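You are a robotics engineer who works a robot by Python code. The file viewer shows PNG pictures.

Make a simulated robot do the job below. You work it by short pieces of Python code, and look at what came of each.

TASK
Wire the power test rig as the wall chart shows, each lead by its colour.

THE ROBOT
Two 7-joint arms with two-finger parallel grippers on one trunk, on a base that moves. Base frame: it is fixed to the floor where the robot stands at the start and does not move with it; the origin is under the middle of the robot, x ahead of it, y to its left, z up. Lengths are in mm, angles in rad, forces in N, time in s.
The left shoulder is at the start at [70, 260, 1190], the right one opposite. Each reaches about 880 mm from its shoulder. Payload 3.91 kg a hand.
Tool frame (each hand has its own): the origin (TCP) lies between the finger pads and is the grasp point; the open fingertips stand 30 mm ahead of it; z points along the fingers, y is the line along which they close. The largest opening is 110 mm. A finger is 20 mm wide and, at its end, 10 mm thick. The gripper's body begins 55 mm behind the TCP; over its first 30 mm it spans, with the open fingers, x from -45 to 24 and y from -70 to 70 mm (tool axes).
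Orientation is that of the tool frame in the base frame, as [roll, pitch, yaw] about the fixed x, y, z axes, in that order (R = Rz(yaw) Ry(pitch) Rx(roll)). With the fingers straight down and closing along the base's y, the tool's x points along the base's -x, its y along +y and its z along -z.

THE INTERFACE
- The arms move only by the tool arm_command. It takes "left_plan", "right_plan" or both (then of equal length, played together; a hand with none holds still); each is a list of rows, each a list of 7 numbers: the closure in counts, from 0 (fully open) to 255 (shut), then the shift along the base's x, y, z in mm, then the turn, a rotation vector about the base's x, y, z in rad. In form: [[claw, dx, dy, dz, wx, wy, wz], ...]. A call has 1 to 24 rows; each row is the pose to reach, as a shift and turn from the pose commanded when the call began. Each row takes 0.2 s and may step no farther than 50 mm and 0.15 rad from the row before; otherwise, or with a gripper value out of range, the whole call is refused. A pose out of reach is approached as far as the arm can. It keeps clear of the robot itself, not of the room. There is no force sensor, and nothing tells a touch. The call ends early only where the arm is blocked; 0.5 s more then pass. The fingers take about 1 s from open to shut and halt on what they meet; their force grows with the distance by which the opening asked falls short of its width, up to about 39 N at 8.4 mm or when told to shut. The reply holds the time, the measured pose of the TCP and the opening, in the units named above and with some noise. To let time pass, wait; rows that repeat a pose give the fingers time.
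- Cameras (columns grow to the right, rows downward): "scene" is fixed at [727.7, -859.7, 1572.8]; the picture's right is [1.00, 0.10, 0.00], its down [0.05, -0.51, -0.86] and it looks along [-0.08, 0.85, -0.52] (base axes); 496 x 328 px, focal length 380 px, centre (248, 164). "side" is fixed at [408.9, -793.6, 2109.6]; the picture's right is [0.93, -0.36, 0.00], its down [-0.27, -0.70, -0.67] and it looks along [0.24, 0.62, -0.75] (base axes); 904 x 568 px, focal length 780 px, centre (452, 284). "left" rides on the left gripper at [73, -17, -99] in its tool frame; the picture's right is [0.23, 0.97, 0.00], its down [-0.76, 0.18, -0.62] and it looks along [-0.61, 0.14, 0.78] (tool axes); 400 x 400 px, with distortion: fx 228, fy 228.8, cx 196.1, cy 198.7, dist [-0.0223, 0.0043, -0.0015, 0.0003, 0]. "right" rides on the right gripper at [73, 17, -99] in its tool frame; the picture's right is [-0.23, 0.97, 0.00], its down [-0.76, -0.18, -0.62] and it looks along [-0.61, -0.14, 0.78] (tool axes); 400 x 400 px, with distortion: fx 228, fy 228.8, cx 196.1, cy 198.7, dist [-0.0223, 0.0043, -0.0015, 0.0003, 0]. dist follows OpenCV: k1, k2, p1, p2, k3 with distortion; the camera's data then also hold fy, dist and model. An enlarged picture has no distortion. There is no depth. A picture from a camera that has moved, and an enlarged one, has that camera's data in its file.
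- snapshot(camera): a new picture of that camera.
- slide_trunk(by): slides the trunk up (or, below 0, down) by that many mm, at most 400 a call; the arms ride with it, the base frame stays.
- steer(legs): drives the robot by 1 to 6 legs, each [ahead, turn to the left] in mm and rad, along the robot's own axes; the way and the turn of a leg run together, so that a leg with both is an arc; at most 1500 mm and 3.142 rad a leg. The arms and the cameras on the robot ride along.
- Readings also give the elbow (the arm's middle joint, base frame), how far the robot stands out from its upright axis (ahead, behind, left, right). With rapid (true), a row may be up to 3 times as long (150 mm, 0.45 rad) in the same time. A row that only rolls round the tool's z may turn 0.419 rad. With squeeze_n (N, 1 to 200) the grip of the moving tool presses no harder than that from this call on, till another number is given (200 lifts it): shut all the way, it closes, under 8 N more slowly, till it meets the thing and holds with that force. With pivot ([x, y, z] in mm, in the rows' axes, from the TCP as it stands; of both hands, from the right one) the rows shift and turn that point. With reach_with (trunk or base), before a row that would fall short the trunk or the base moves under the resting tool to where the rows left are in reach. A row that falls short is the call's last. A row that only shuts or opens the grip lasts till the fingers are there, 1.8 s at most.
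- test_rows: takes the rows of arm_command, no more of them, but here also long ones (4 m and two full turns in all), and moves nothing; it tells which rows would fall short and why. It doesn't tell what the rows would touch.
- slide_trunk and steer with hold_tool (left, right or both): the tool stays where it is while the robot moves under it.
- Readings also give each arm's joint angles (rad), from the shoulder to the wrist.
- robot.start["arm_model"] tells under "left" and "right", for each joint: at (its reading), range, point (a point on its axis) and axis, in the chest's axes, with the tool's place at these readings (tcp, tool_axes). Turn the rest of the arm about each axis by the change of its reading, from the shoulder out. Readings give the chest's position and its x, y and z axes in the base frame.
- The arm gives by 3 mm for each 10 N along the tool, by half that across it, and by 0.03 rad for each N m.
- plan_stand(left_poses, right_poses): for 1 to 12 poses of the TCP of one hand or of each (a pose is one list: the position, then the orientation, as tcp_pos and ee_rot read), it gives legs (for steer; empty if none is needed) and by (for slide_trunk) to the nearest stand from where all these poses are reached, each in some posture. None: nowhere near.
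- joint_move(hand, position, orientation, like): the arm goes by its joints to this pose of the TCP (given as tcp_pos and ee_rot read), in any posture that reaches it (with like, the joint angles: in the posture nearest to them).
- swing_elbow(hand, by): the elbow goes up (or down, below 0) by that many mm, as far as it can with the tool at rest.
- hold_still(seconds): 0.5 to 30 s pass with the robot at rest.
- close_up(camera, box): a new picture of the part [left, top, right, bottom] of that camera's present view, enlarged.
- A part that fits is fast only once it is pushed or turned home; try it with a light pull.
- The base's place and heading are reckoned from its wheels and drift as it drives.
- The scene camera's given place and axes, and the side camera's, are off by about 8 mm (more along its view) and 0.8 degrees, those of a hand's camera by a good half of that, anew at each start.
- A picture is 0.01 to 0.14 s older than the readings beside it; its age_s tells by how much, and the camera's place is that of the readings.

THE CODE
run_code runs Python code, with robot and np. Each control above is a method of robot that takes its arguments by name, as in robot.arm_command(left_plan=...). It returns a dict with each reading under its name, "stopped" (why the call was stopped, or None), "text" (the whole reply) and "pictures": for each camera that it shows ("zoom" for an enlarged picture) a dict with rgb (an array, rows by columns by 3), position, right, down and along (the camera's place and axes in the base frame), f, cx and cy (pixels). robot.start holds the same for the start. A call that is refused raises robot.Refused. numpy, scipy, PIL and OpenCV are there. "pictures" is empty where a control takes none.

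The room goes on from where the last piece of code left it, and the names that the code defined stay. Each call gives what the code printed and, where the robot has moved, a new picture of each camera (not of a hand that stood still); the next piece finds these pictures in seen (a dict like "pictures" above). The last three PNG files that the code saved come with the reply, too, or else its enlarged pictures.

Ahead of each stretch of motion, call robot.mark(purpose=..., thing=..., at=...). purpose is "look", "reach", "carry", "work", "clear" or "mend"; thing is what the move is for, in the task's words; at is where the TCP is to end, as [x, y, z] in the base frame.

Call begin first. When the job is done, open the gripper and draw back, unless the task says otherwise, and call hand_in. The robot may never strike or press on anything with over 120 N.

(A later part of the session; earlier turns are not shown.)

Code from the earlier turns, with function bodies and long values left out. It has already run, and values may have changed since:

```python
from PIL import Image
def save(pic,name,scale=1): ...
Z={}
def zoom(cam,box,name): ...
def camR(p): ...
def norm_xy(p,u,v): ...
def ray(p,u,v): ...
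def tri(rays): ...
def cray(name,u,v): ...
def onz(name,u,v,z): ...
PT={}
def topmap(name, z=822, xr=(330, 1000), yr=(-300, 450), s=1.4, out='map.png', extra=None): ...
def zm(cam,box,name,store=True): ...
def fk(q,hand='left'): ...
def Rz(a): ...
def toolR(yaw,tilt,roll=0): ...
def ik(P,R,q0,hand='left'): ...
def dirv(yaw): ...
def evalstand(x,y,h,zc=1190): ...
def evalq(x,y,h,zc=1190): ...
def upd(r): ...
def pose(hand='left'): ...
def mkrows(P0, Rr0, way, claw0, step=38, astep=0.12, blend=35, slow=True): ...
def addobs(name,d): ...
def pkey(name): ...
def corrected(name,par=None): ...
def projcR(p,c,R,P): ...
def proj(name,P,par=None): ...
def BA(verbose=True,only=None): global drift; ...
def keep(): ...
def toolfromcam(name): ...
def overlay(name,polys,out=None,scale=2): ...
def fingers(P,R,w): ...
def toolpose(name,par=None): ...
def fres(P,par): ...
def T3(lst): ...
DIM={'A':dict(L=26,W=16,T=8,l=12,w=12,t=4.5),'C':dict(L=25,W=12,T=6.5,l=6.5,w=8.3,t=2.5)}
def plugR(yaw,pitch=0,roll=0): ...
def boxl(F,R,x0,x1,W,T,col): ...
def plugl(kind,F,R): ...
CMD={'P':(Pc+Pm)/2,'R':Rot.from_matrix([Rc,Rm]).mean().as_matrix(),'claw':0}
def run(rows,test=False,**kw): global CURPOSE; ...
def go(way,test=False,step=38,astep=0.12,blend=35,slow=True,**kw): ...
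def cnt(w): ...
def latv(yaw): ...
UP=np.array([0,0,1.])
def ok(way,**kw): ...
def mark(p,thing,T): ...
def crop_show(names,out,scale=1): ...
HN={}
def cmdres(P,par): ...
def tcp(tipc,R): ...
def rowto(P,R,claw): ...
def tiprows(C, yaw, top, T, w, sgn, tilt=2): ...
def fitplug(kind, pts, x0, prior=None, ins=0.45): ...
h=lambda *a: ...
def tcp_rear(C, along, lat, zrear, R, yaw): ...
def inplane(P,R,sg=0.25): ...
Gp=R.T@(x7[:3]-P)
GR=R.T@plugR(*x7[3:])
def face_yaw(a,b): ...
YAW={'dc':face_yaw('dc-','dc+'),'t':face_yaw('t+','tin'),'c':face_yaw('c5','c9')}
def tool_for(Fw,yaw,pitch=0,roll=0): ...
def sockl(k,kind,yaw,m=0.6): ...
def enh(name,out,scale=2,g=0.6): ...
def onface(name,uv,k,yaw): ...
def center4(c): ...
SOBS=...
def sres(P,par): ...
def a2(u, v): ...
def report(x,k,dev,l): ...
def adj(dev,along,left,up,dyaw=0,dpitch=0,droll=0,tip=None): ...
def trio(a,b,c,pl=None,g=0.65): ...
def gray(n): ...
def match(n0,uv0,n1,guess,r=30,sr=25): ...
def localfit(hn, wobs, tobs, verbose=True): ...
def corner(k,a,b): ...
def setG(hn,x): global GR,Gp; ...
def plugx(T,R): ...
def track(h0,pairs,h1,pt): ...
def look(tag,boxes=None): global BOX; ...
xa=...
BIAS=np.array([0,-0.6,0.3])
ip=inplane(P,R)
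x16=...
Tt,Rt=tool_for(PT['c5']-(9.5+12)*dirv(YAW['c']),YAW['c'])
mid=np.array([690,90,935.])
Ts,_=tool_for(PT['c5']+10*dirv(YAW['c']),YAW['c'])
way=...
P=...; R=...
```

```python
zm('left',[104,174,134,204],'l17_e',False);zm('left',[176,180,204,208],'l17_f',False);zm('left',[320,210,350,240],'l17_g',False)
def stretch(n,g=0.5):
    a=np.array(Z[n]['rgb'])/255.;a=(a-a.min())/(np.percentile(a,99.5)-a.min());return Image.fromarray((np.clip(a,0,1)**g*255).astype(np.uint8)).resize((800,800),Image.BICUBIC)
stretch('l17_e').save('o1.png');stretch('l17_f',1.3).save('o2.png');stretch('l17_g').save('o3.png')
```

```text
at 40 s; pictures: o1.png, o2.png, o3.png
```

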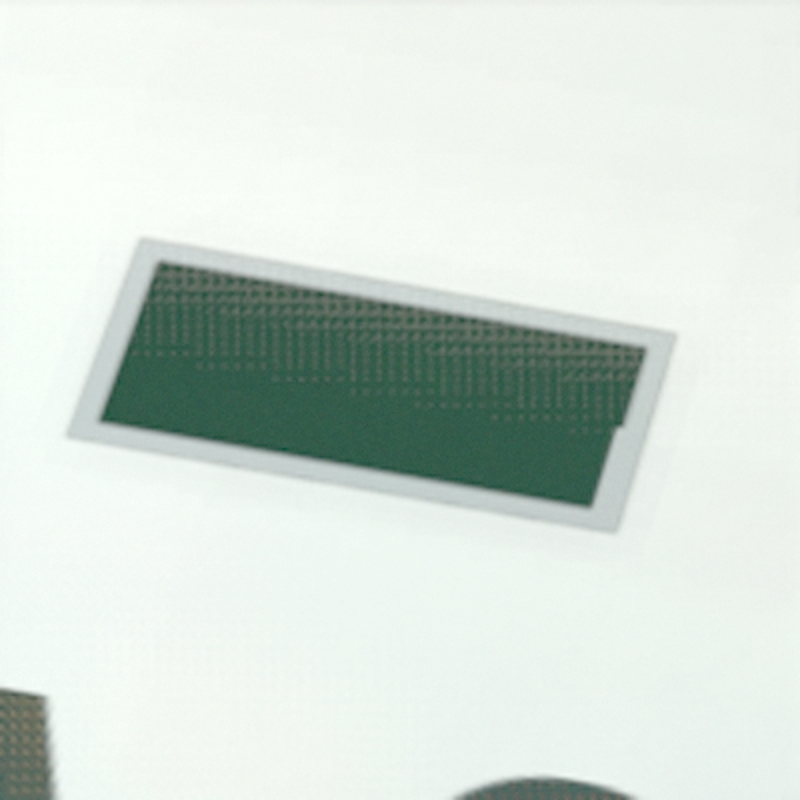

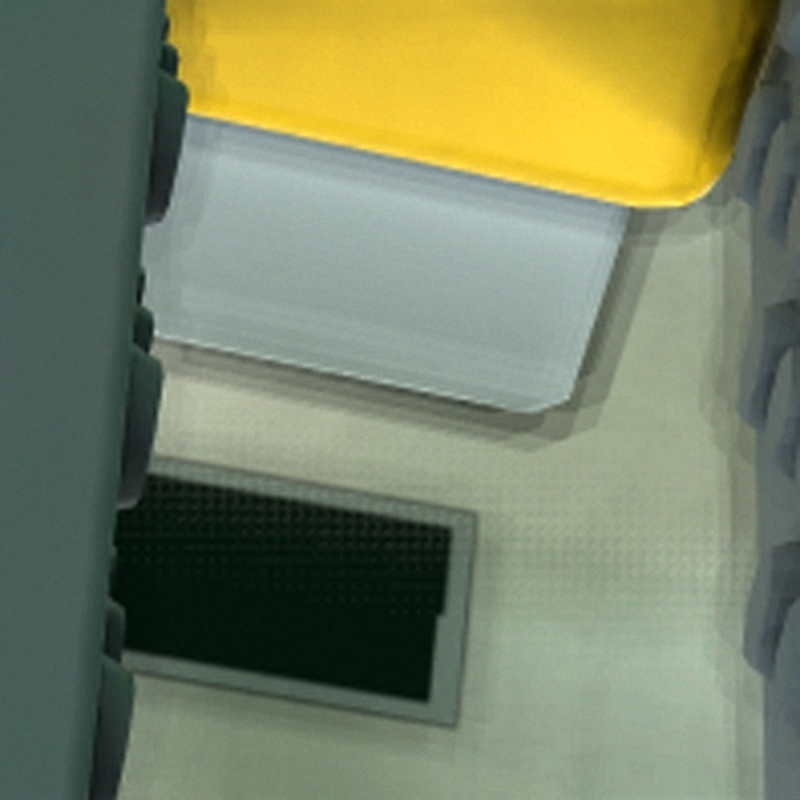

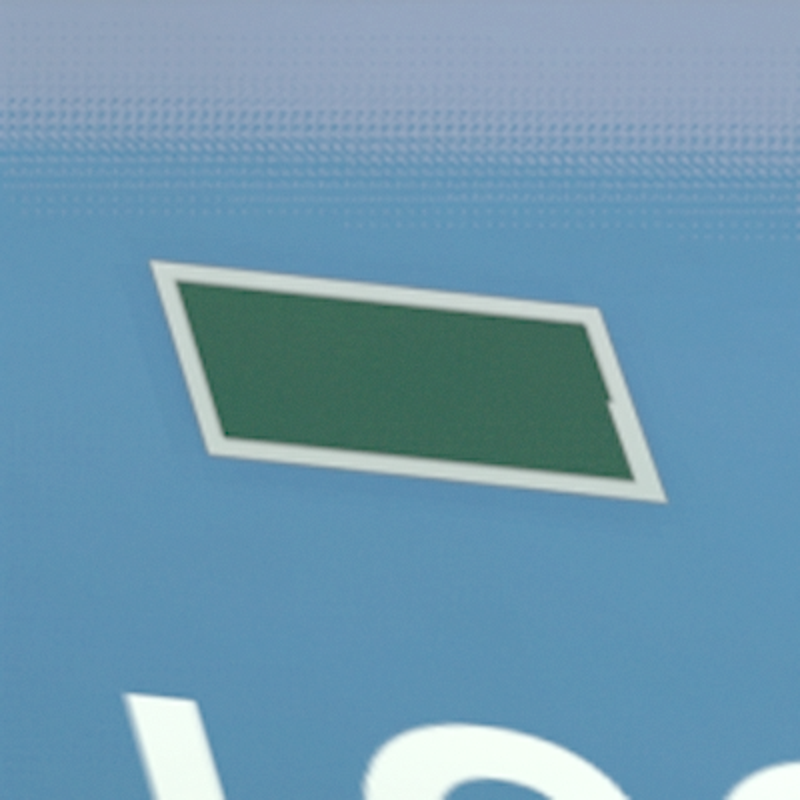

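```python
def cropst(n,box,sc,lo=1,hi=99,g=1):
    a=np.array(Z[n]['rgb']).astype(float)[box[1]:box[3],box[0]:box[2]]
    l,h_=np.percentile(a,lo),np.percentile(a,hi);a=np.clip((a-l)/(h_-l),0,1)**g
    return Image.fromarray((a*255).astype(np.uint8)).resize((int(a.shape[1]*sc),int(a.shape[0]*sc)),Image.BICUBIC)
im=Image.new('RGB',(1200,1000))
im.paste(cropst('l15_a',(110,230,210,295),6),(0,0));im.paste(cropst('l16_a',(110,270,240,345),4.6),(600,0))
im.paste(cropst('l7_b',(215,165,305,220),6.6),(0,400));im.paste(cropst('l3_a',(235,235,295,300),7),(600,400));im.save('o1.png')
zm('side',[392,444,414,466],'s17_pA',False);zm('scene',[213,240,233,260],'c17_pA',False)
im=Image.new('RGB',(1400,1140));im.paste(Image.fromarray(Z['s17_pA']['rgb']),(0,0));im.paste(Image.fromarray(Z['c17_pA']['rgb']),(904,0));im.paste(cropst('s_yel',(380,130,520,260),4),(0,570));im.paste(cropst('s_pur',(360,190,440,290),5),(600,570));im.save('o2.png')
```

```text
at 40 s; pictures: o1.png, o2.png
```

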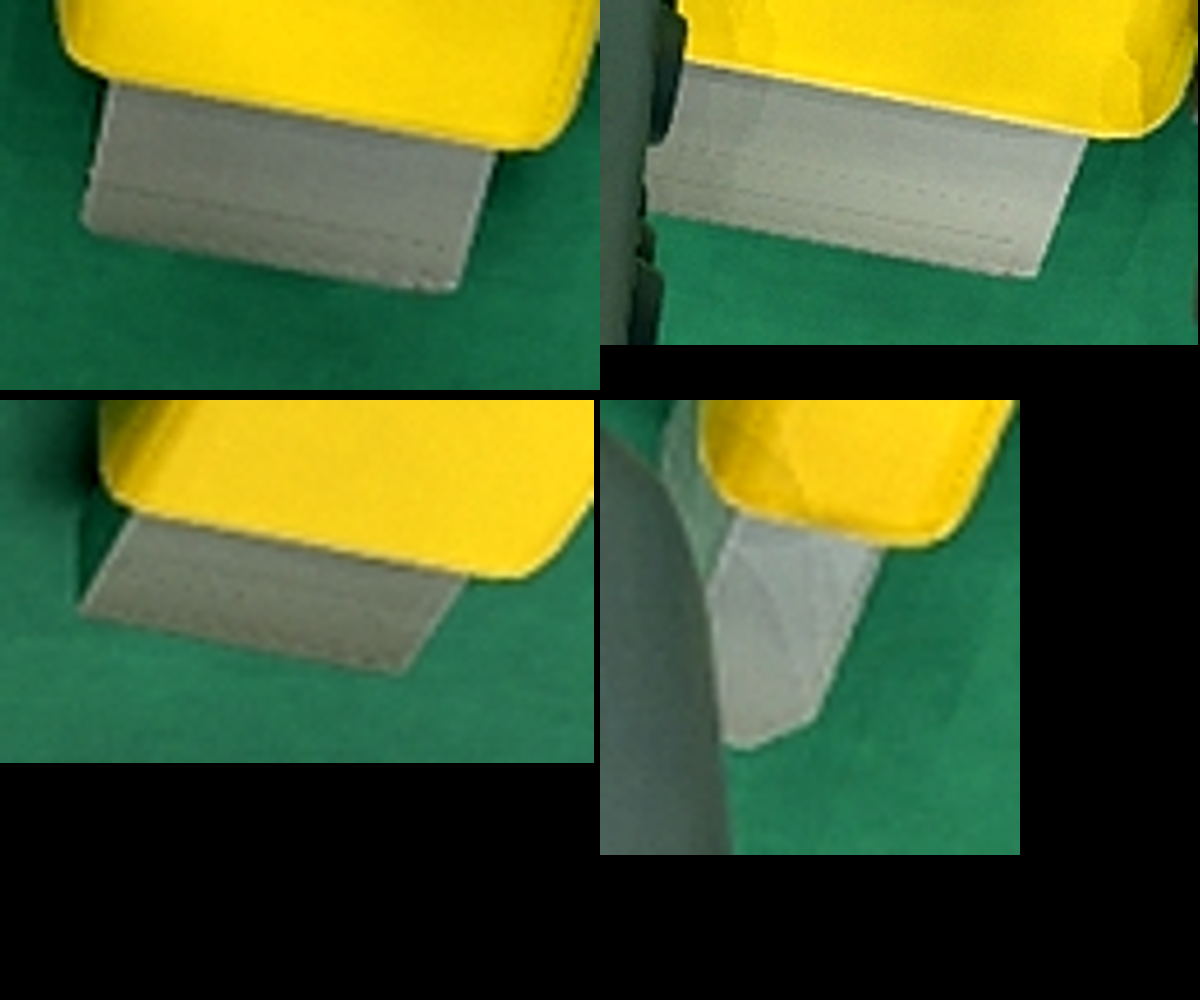

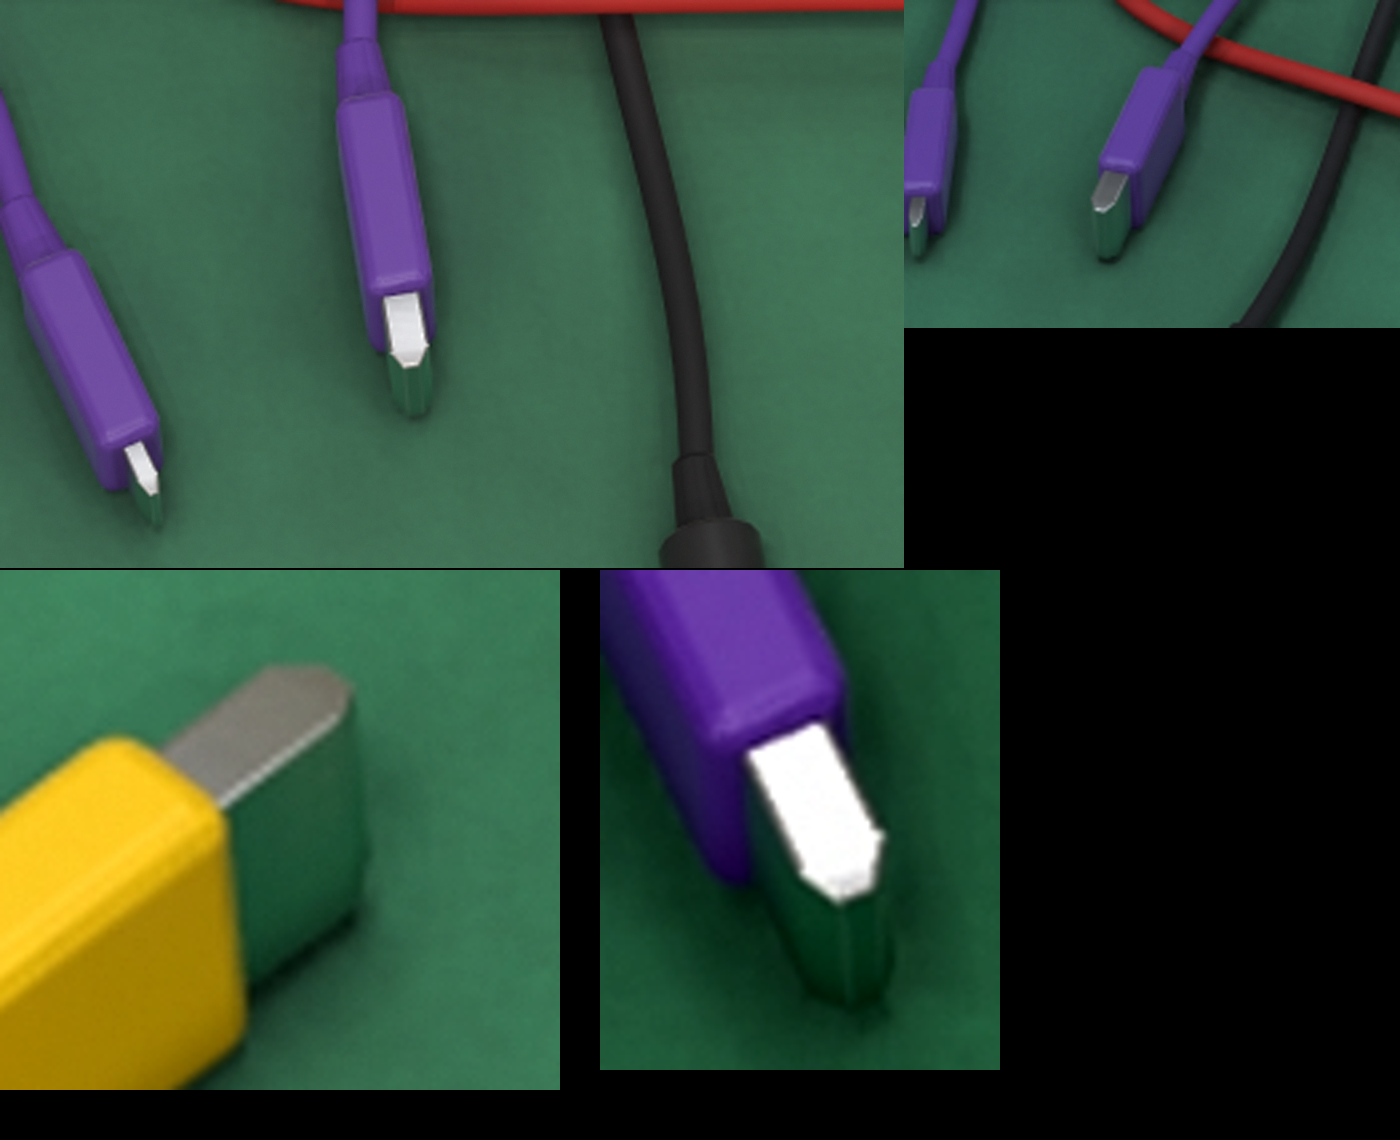

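```python
HN['p17']='l17_b'
addobs('l17_c',{'c9':center4([(232,274),(472,317),(445,407),(198,362)])/2})
SOBS+=[('l17_b','c5',(1,-1),h(383,543),1),('l17_b','c5',(1,1),h(377,626),1)]
addobs('c17_g',{'c5':h(473,216),'c9':h(648,512)})
s=BA(only=['c5','c9','pin']);print(np.array(sres(PT,None))[-4:]);YAW['c']=face_yaw('c5','c9');print(YAW)
P,R=toolpose('l17_b');print('bias',P-CMD['P']);ip=inplane(P,R)
x17=fitplug('A',[('l17_b',(-1,-1,1),h(286,62),4),('l17_b',(-1,1,1),h(562,110),3),('l17_b',(0,1,1),h(466,426),2),('l17_b',(-1,1,-1),h(566,42),3),
  ('s17_g',[-35.,0,0],(186,543),3),('s17_g',(-1,1,1),(214,432),3),('s17_g',(-1,-1,-1),(292,537),3),('c17_g',(-1,1,1),h(35,245),2),('c17_g',(-1,-1,-1),h(80,378),2),
  ('c17_g',[7.3,-6,2.25],h(356,250),1.5),('c17_g',[7.3,-6,-2.25],h(355,284),1.5),('c17_g',[7.3,6,2.25],h(322,176),1.5),('l17_b',[7.3,6,2.25],h(415,476),3)],plugx(P,R),ip)
report(x17,'c5','c',9.5)
trio('l17_b','s17_g','c17_g',plugl('A',x17[:3],plugR(*x17[3:]))+sockl('c5','A',YAW['c']))
```

```text
side [4.09 1.29 8.38] [ 0.02  0.18 -0.28] sd [3.49 3.88 2.83] [0.14 0.13 0.13]
scene [ 2.55 -2.98 -6.12] [0.25 0.46 0.02] sd [2.38 1.93 2.33] [0.09 0.1  0.11]
left [ 2.29 -3.19  1.45] [ 0.1  -0.17 -0.38] sd [0.29 0.29 0.41] [0.1  0.1  0.07]
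right [-0.57  0.82  1.83] [-0.07 -0.07  0.04] sd [2.41 2.13 3.92] [0.22 0.22 0.24]
drift [-8.85  2.19] 0.7224779477444983 cost 46.97486388777817 206
('left', 'p4') [0.61 0.47 0.07] [ 0.04 -0.05  0.02]
('left', 'p5') [ 0.31 -0.04  0.5 ] [-0.33 -0.22 -0.  ]
('left', 'p6') [ 0.46 -0.5   1.07] [ 0.28 -0.06 -0.12]
('left', 'p7') [ 0.63 -0.85 -0.48] [-0.23  0.   -0.14]
('left', 'p8') [ 0.74  0.01 -0.63] [0.43 0.21 0.1 ]
('right', 'p0') [ 0.11 -0.11  0.01] [-0.04 -0.05 -0.07]
c5 [827.38  10.53 858.24] [0.58 0.45 0.52] [[0.5, -0.2], [-0.2, -1.2], [0.2, -0.1], [-0.6, -0.1], [0.5, 0.3]]
c9 [843.41 -34.42 858.21] [0.64 0.48 0.53] [[-0.7, 0.1], [-0.2, 0.1], [-0.6, 0.5], [0.7, 0.1], [-0.5, 0.4], [-0.3, 0.0]]
pin [ 886.93 -116.58  856.65] [0.89 0.96 1.34] [[0.1, -0.1], [-0.4, 0.2]]
[ 1.08  0.08  0.31 -1.15]
{'dc': np.float64(18.862621895645532), 't': np.float64(25.90041269516182), 'c': np.float64(19.632399237068057), 'p': 19.0}
bias [-1.09 -0.24  0.43]
A [806.14   3.6  857.74  19.52   8.44   0.3 ] sd [0.14 0.18 0.22 0.45 0.66 1.45] res [ 1.3 -0.3  0.2  0.9 -0.7 -1.2 -0.4 -0.1  0.4 -1.1 -1.8  0.2  1.1  1.5 -1.7 -1.5  0.3  0.6  0.7  0.3  1.8 -0.5 -1.5  0.9 -0.3  1.9  0.8 -0.3]
tip rel socket: along -12.93 left 0.59 up 0.89 | dyaw -0.12 pitch 8.44 roll 0.30
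at 40 s; pictures: o1.png, o2.png, o3.png
```

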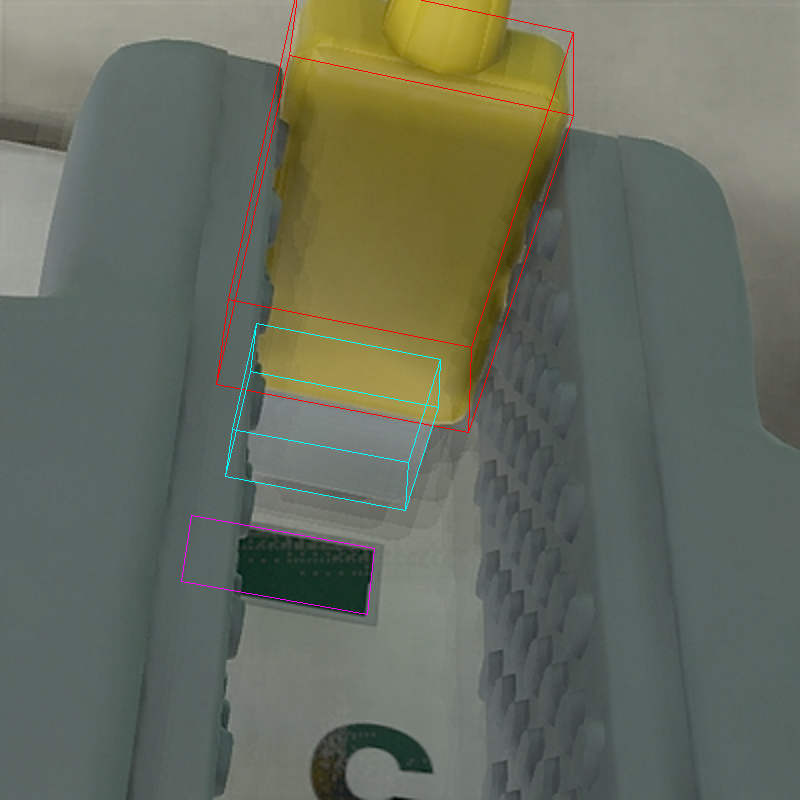

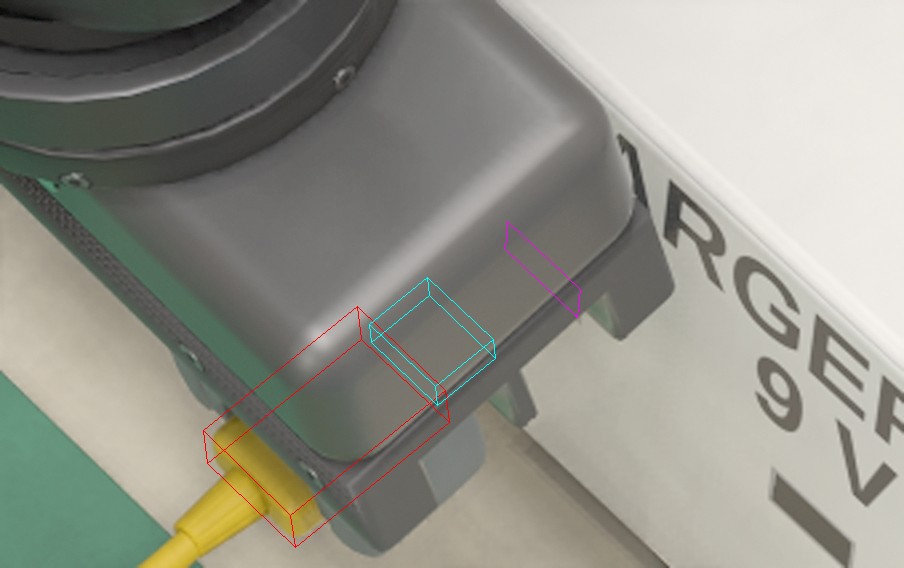

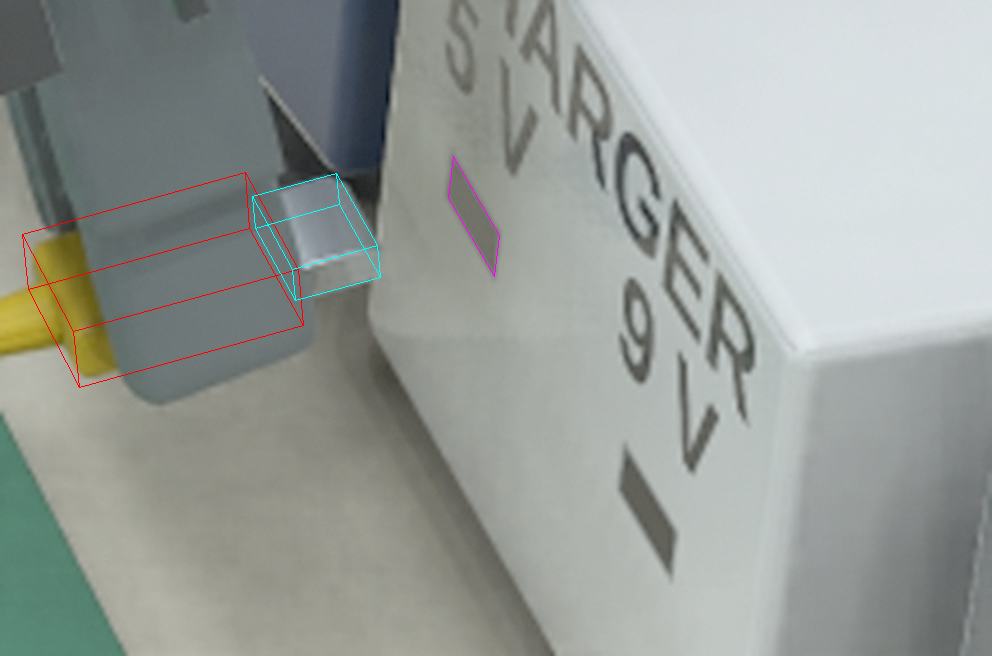

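```python
print('old',Gp,GR[:,0]);setG('l17_b',x17);print('new',Gp,GR[:,0])
for q in [(-10,0,30),(-11,0,5),(-11,0,-10)]: print((np.array(q)-Gp)@GR)
tip=x17[:3]+9.5*plugR(*x17[3:])[:,0]
T1,R1=adj('c',10.3,-0.6,-0.8,0.1,-8.2,0,tip)
Tm,Rm=adj('c',5.5,-0.4,-0.5,0.1,-5,0,tip)
rows=[rowto(Tm,Rm,255),rowto(T1,R1,255)]
run(rows+[rowto(T1+20*dirv(YAW['c']),R1,255)],test=True)
```

```text
old [-11.11   0.17  32.49] [-0.96  0.01  0.28]
new [-11.62   0.19  33.41] [-0.99  0.01  0.14]
[-2.08 -0.16  3.15]
[-4.57 -0.02 28.04]
[-6.66  0.06 42.9 ]
3 every row is in reach
at 40 s; pictures: scene, side
```

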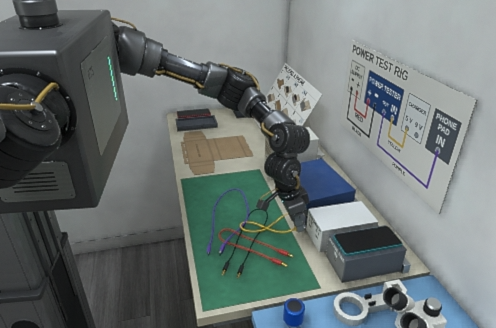

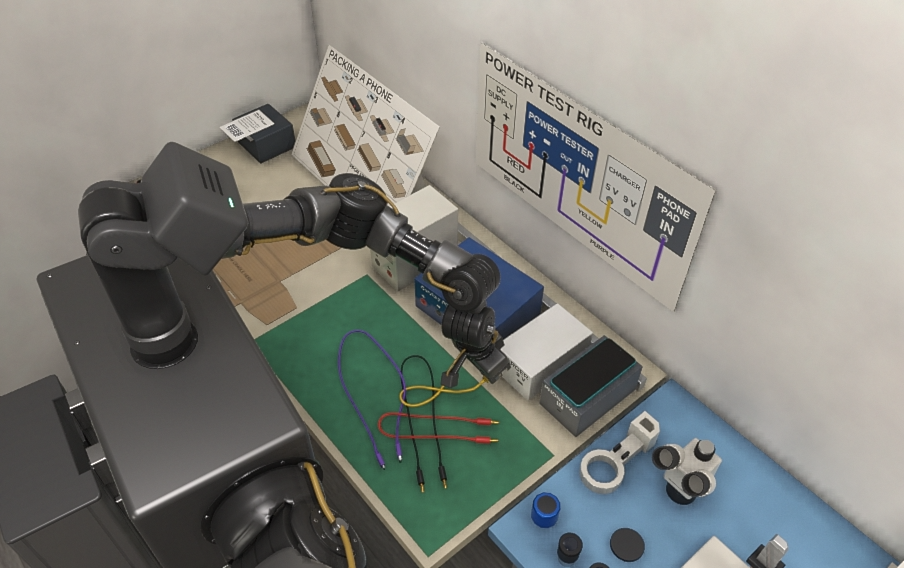

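```python
mark('carry','yellow lead big plug',T1)
r=run(rows)
n=look(18);trio(*n)
for uv in [(200,40),(220,200),(190,235)]: print(match('l17_b',uv,n[0],uv,r=22,sr=12))
```

```text
p18 rows 2 stopped None t 41.0 cmd [801.64   1.16 889.11] err [ 0.06 -0.76 -0.51] [ 3.03  4.85 -0.6 ] w 14.7 q [1.19, 0.155, -1.609, 1.1, -1.234, -0.41, 2.576] chest [259.1, -228.5, 1360.2]
(array([200.32,  40.04]), 0.5911583304405212)
(array([219.94, 199.97]), 0.9615563154220581)
(array([187.17, 244.89]), 0.6883432865142822)
at 41 s; pictures: scene, left, side, o1.png, o2.png, o3.png
```

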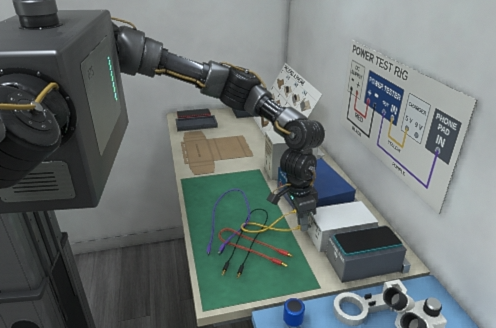

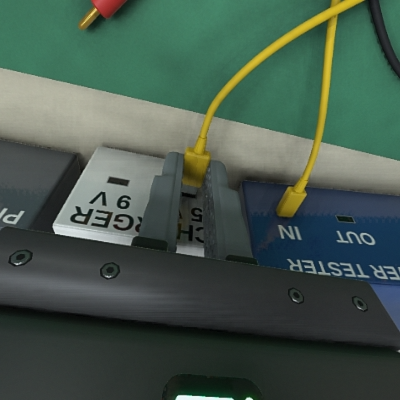

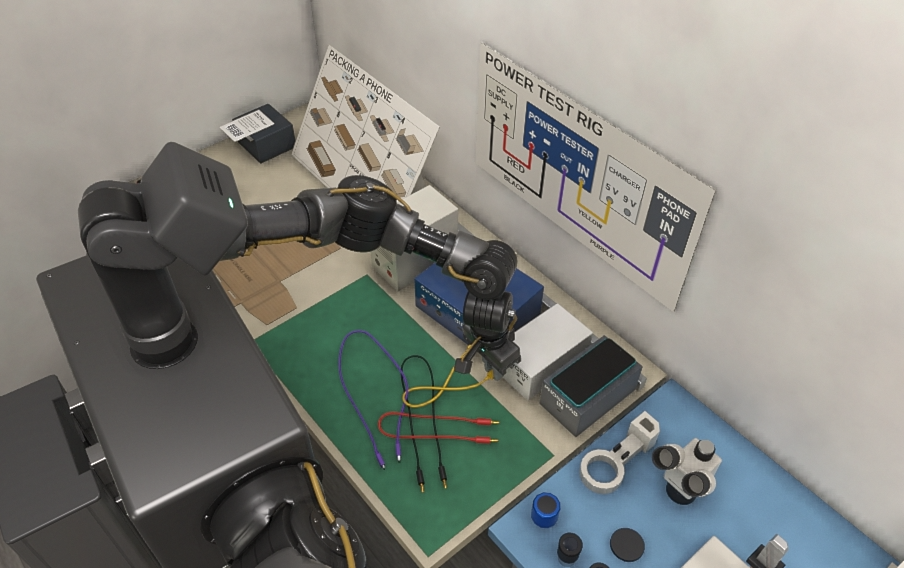

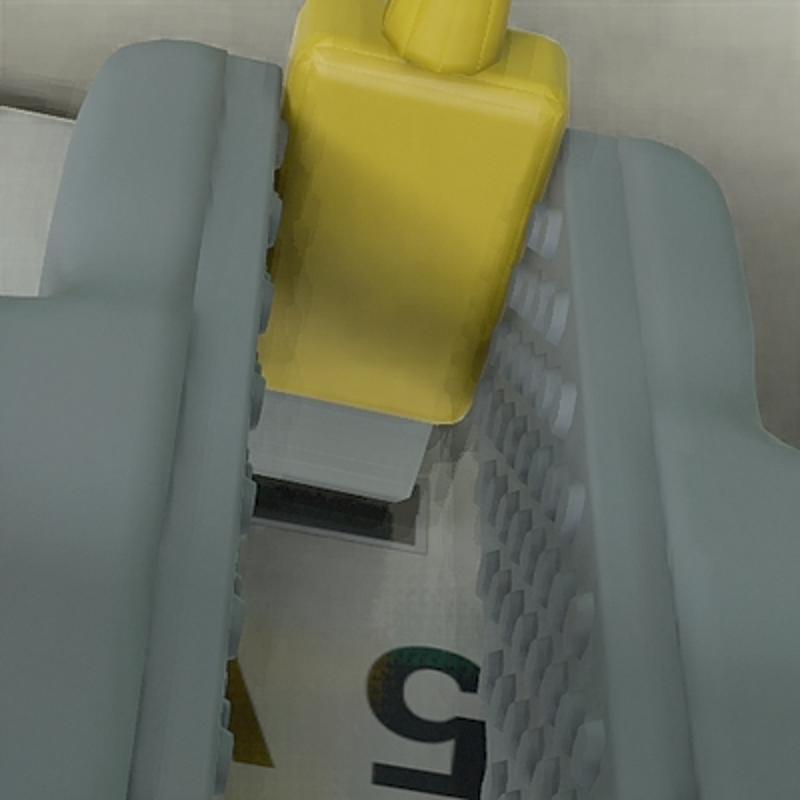

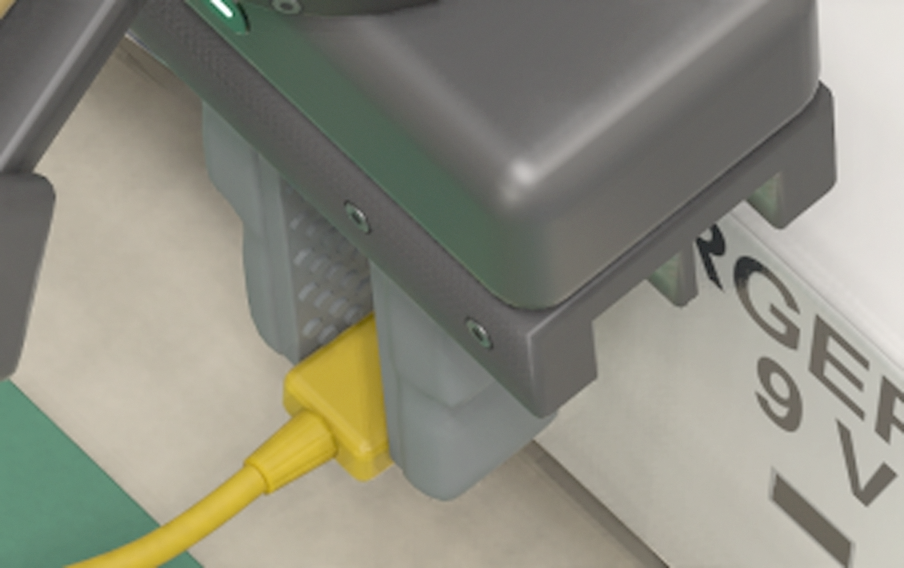

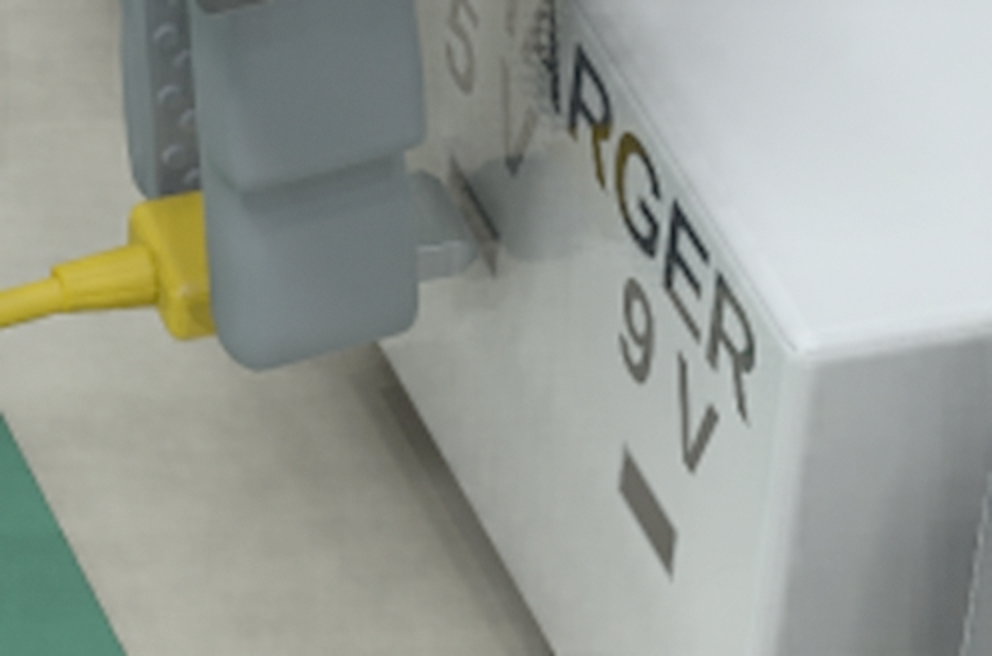

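```python
def pp(kind,s,ins=0.45):
    D=DIM[kind]
    l=np.array(s,float) if isinstance(s,list) else np.array([(-D['L']+ins) if s[0]<0 else -ins,s[1]*(D['W']/2-ins),s[2]*(D['T']/2-ins)])
    return Gp+GR@l
tob=[('s18_g',pp('A',[-35.,0,0]),(258,477),3),('s18_g',pp('A',(-1,1,1)),(284,376),3),('s18_g',pp('A',(-1,-1,-1)),(365,482),3),
 ('c18_g',pp('A',(-1,1,1)),h(130,208),2),('c18_g',pp('A',(-1,-1,-1)),h(176,341),2),('c18_g',pp('A',[-35.,0,0]),h(55,289),2),('c18_g',pp('A',[7.3,-6,2.25]),h(457,241),1.5),('c18_g',pp('A',[7.3,-6,-2.25]),h(456,274),1.5),('c18_g',pp('A',[7.3,6,2.25]),h(424,171),1.5)]
T,R=localfit('l18_b',[('l18_b',corner('c5',1,1),h(426,554),1)],tob)
x18=plugx(T,R);report(x18,'c5','c',9.5)
trio('l18_b','s18_g','c18_g',plugl('A',x18[:3],plugR(*x18[3:]))+sockl('c5','A',YAW['c']))
```

```text
local [ 0.5  -1.58  0.68] sd [0.18 0.23 0.23] res [-0.5 -1.3  0.4 -0.5 -0.2 -1.  -0.3  1.5  0.1 -1.8 -0.1  0.9  1.1 -0.3  0.6  1.6 -0.4  1.5 -2.5  0.7] bias [-0.38 -0.87  0.66]
tip rel socket: along -2.37 left -0.50 up 0.08 | dyaw 0.28 pitch 0.03 roll 0.66
at 41 s; pictures: o1.png, o2.png, o3.png
```

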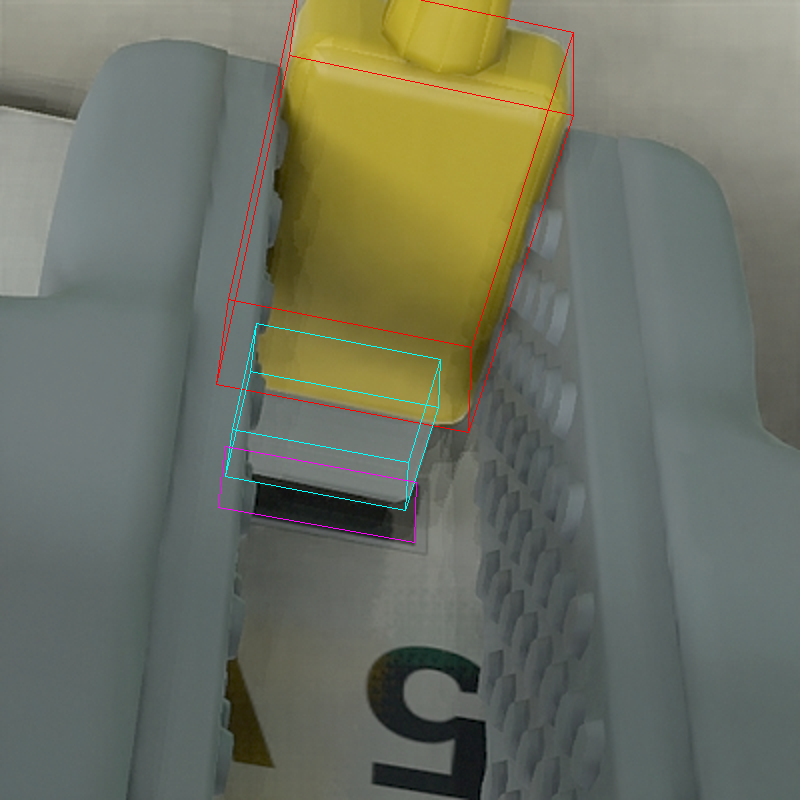

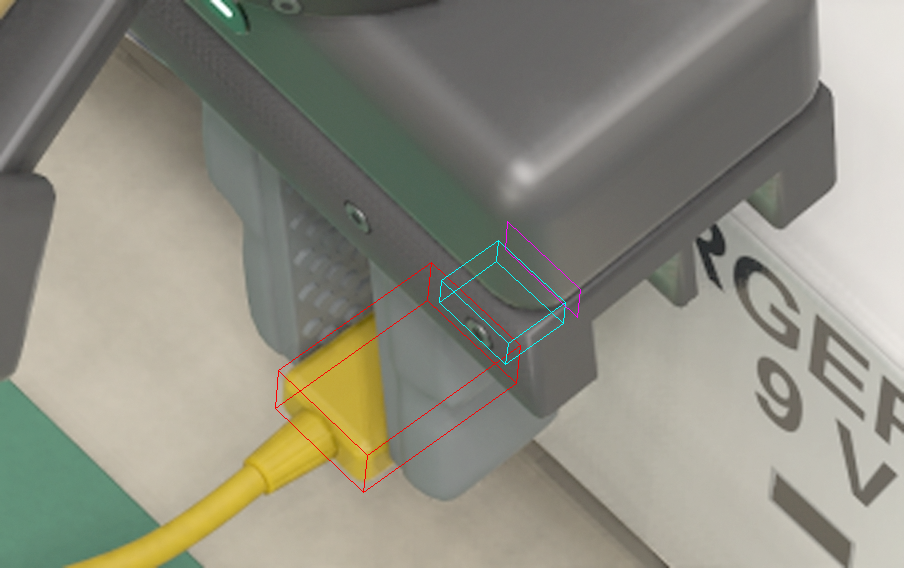

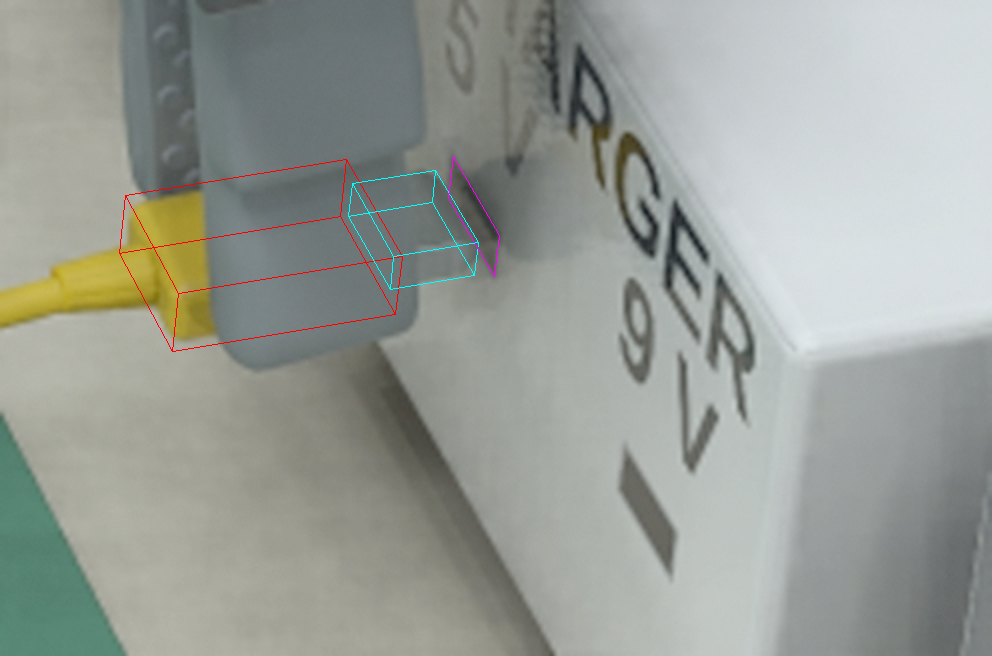

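```python
rows=[rowto(*adj('c',a,0.45,0),255) for a in (1.2,4,7.5,11)]
mark('work','yellow lead big plug into charger 5 V',CMD['P']+rows[-1][1:4])
r=run(rows)
n=look(19)
pt=pp('A',[-28.,0,0])
tob=track('l18_b',[('s18_g',n[1],32,0.7),('c18_g',n[2],18,0.5)],n[0],pt)
T,R=localfit(n[0],[],tob);report(plugx(T,R),'c5','c',9.5)
print('charger',match('c18_g',(335,200),n[2],(335,200),r=35)[0]-(335,200),match('s18_g',(820,480),n[1],(820,480),r=50)[0]-(820,480))
trio(*n)
```

```text
p19 rows 4 stopped None t 42.4 cmd [811.85   5.28 889.11] err [-3.15 -2.28  1.29] [-2.72 12.38 -5.02] w 14.7 q [1.196, 0.141, -1.609, 1.044, -1.229, -0.382, 2.536] chest [255.8, -227.9, 1360.1]
s19_g match 0.992; c19_g match 0.984; local [ 0.05 -1.09  0.55] sd [0.15 0.26 0.28] res [-0.1 -0.2  0.   0.2] bias [-4.72 -2.44  0.74]
tip rel socket: along 3.66 left -0.19 up -0.13 | dyaw 0.08 pitch -0.62 roll 0.63
charger [-0.  0.] [-0.01  0.02]
at 42 s; pictures: scene, left, side, o1.png, o2.png, o3.png
```

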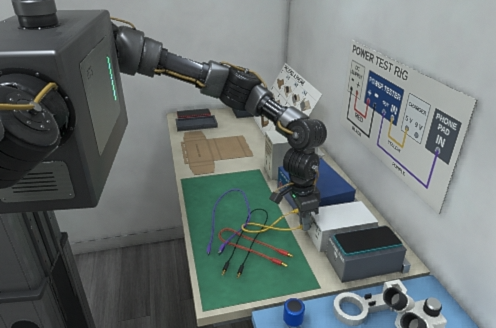

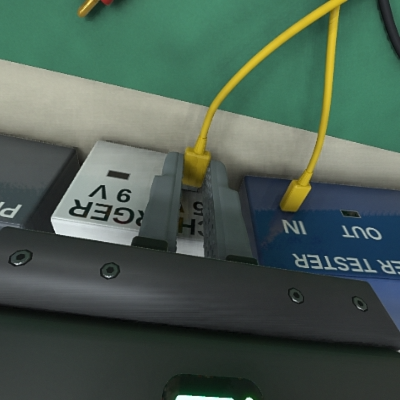

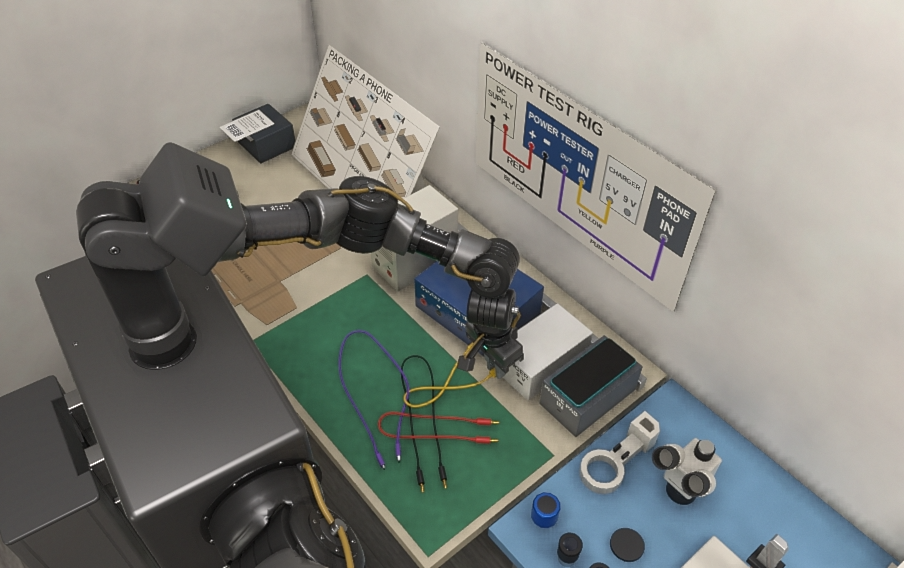

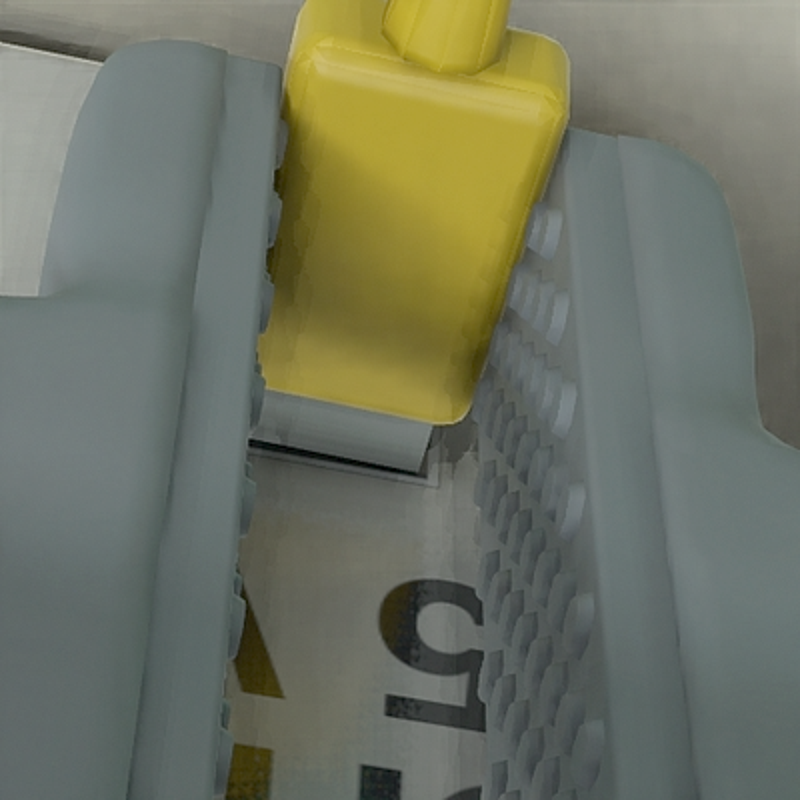

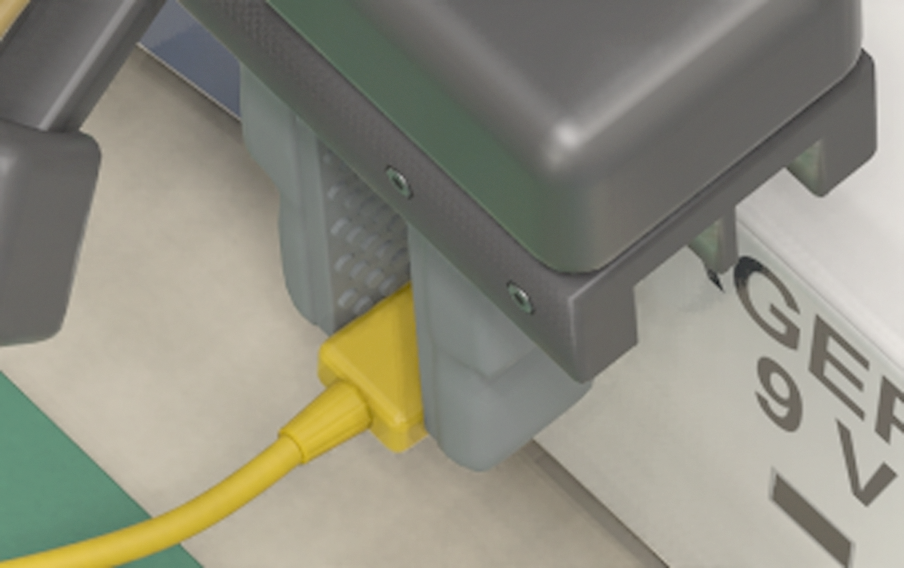

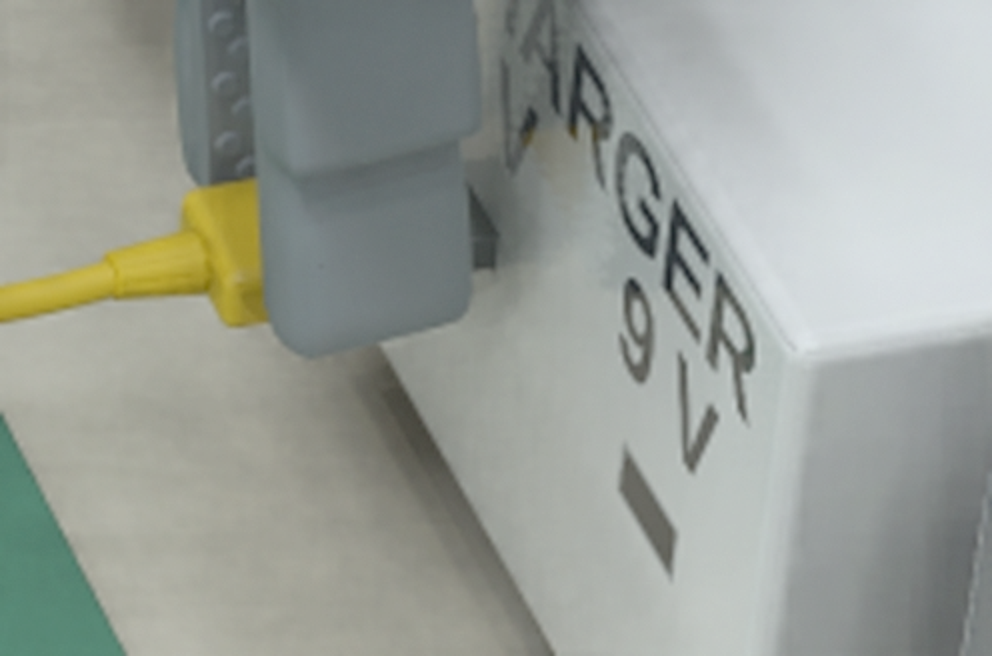

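```python
rows=[rowto(*adj('c',a,0.1,0),255) for a in (3,6,8)]
r=run(rows)
n=look(20)
tob=track('l19_b',[('s19_g',n[1],32,0.7),('c19_g',n[2],18,0.5)],n[0],pt)
T,R=localfit(n[0],[],tob);report(plugx(T,R),'c5','c',9.5)
print('charger',match('c18_g',(335,200),n[2],(335,200),r=35)[0]-(335,200),match('s18_g',(820,480),n[1],(820,480),r=50)[0]-(820,480))
trio(*n)
```

```text
p20 rows 3 stopped None t 43.5 cmd [819.35   8.06 889.11] err [-6.75 -2.26  1.49] [-2.49 17.75 -4.76] w 14.7 q [1.201, 0.126, -1.611, 0.997, -1.225, -0.361, 2.506] chest [257.0, -228.1, 1359.1]
s20_g match 0.984; c20_g match 0.988; local [-0.39 -0.72  0.24] sd [0.16 0.26 0.28] res [-0.1 -0.1  0.1  0.1] bias [-6.97 -3.4   0.98]
tip rel socket: along 9.14 left -0.18 up 0.05 | dyaw 0.01 pitch -0.75 roll 0.77
charger [ 0.98 -0.82] [ 0.82 -2.18]
at 44 s; pictures: scene, left, side, o1.png, o2.png, o3.png
```

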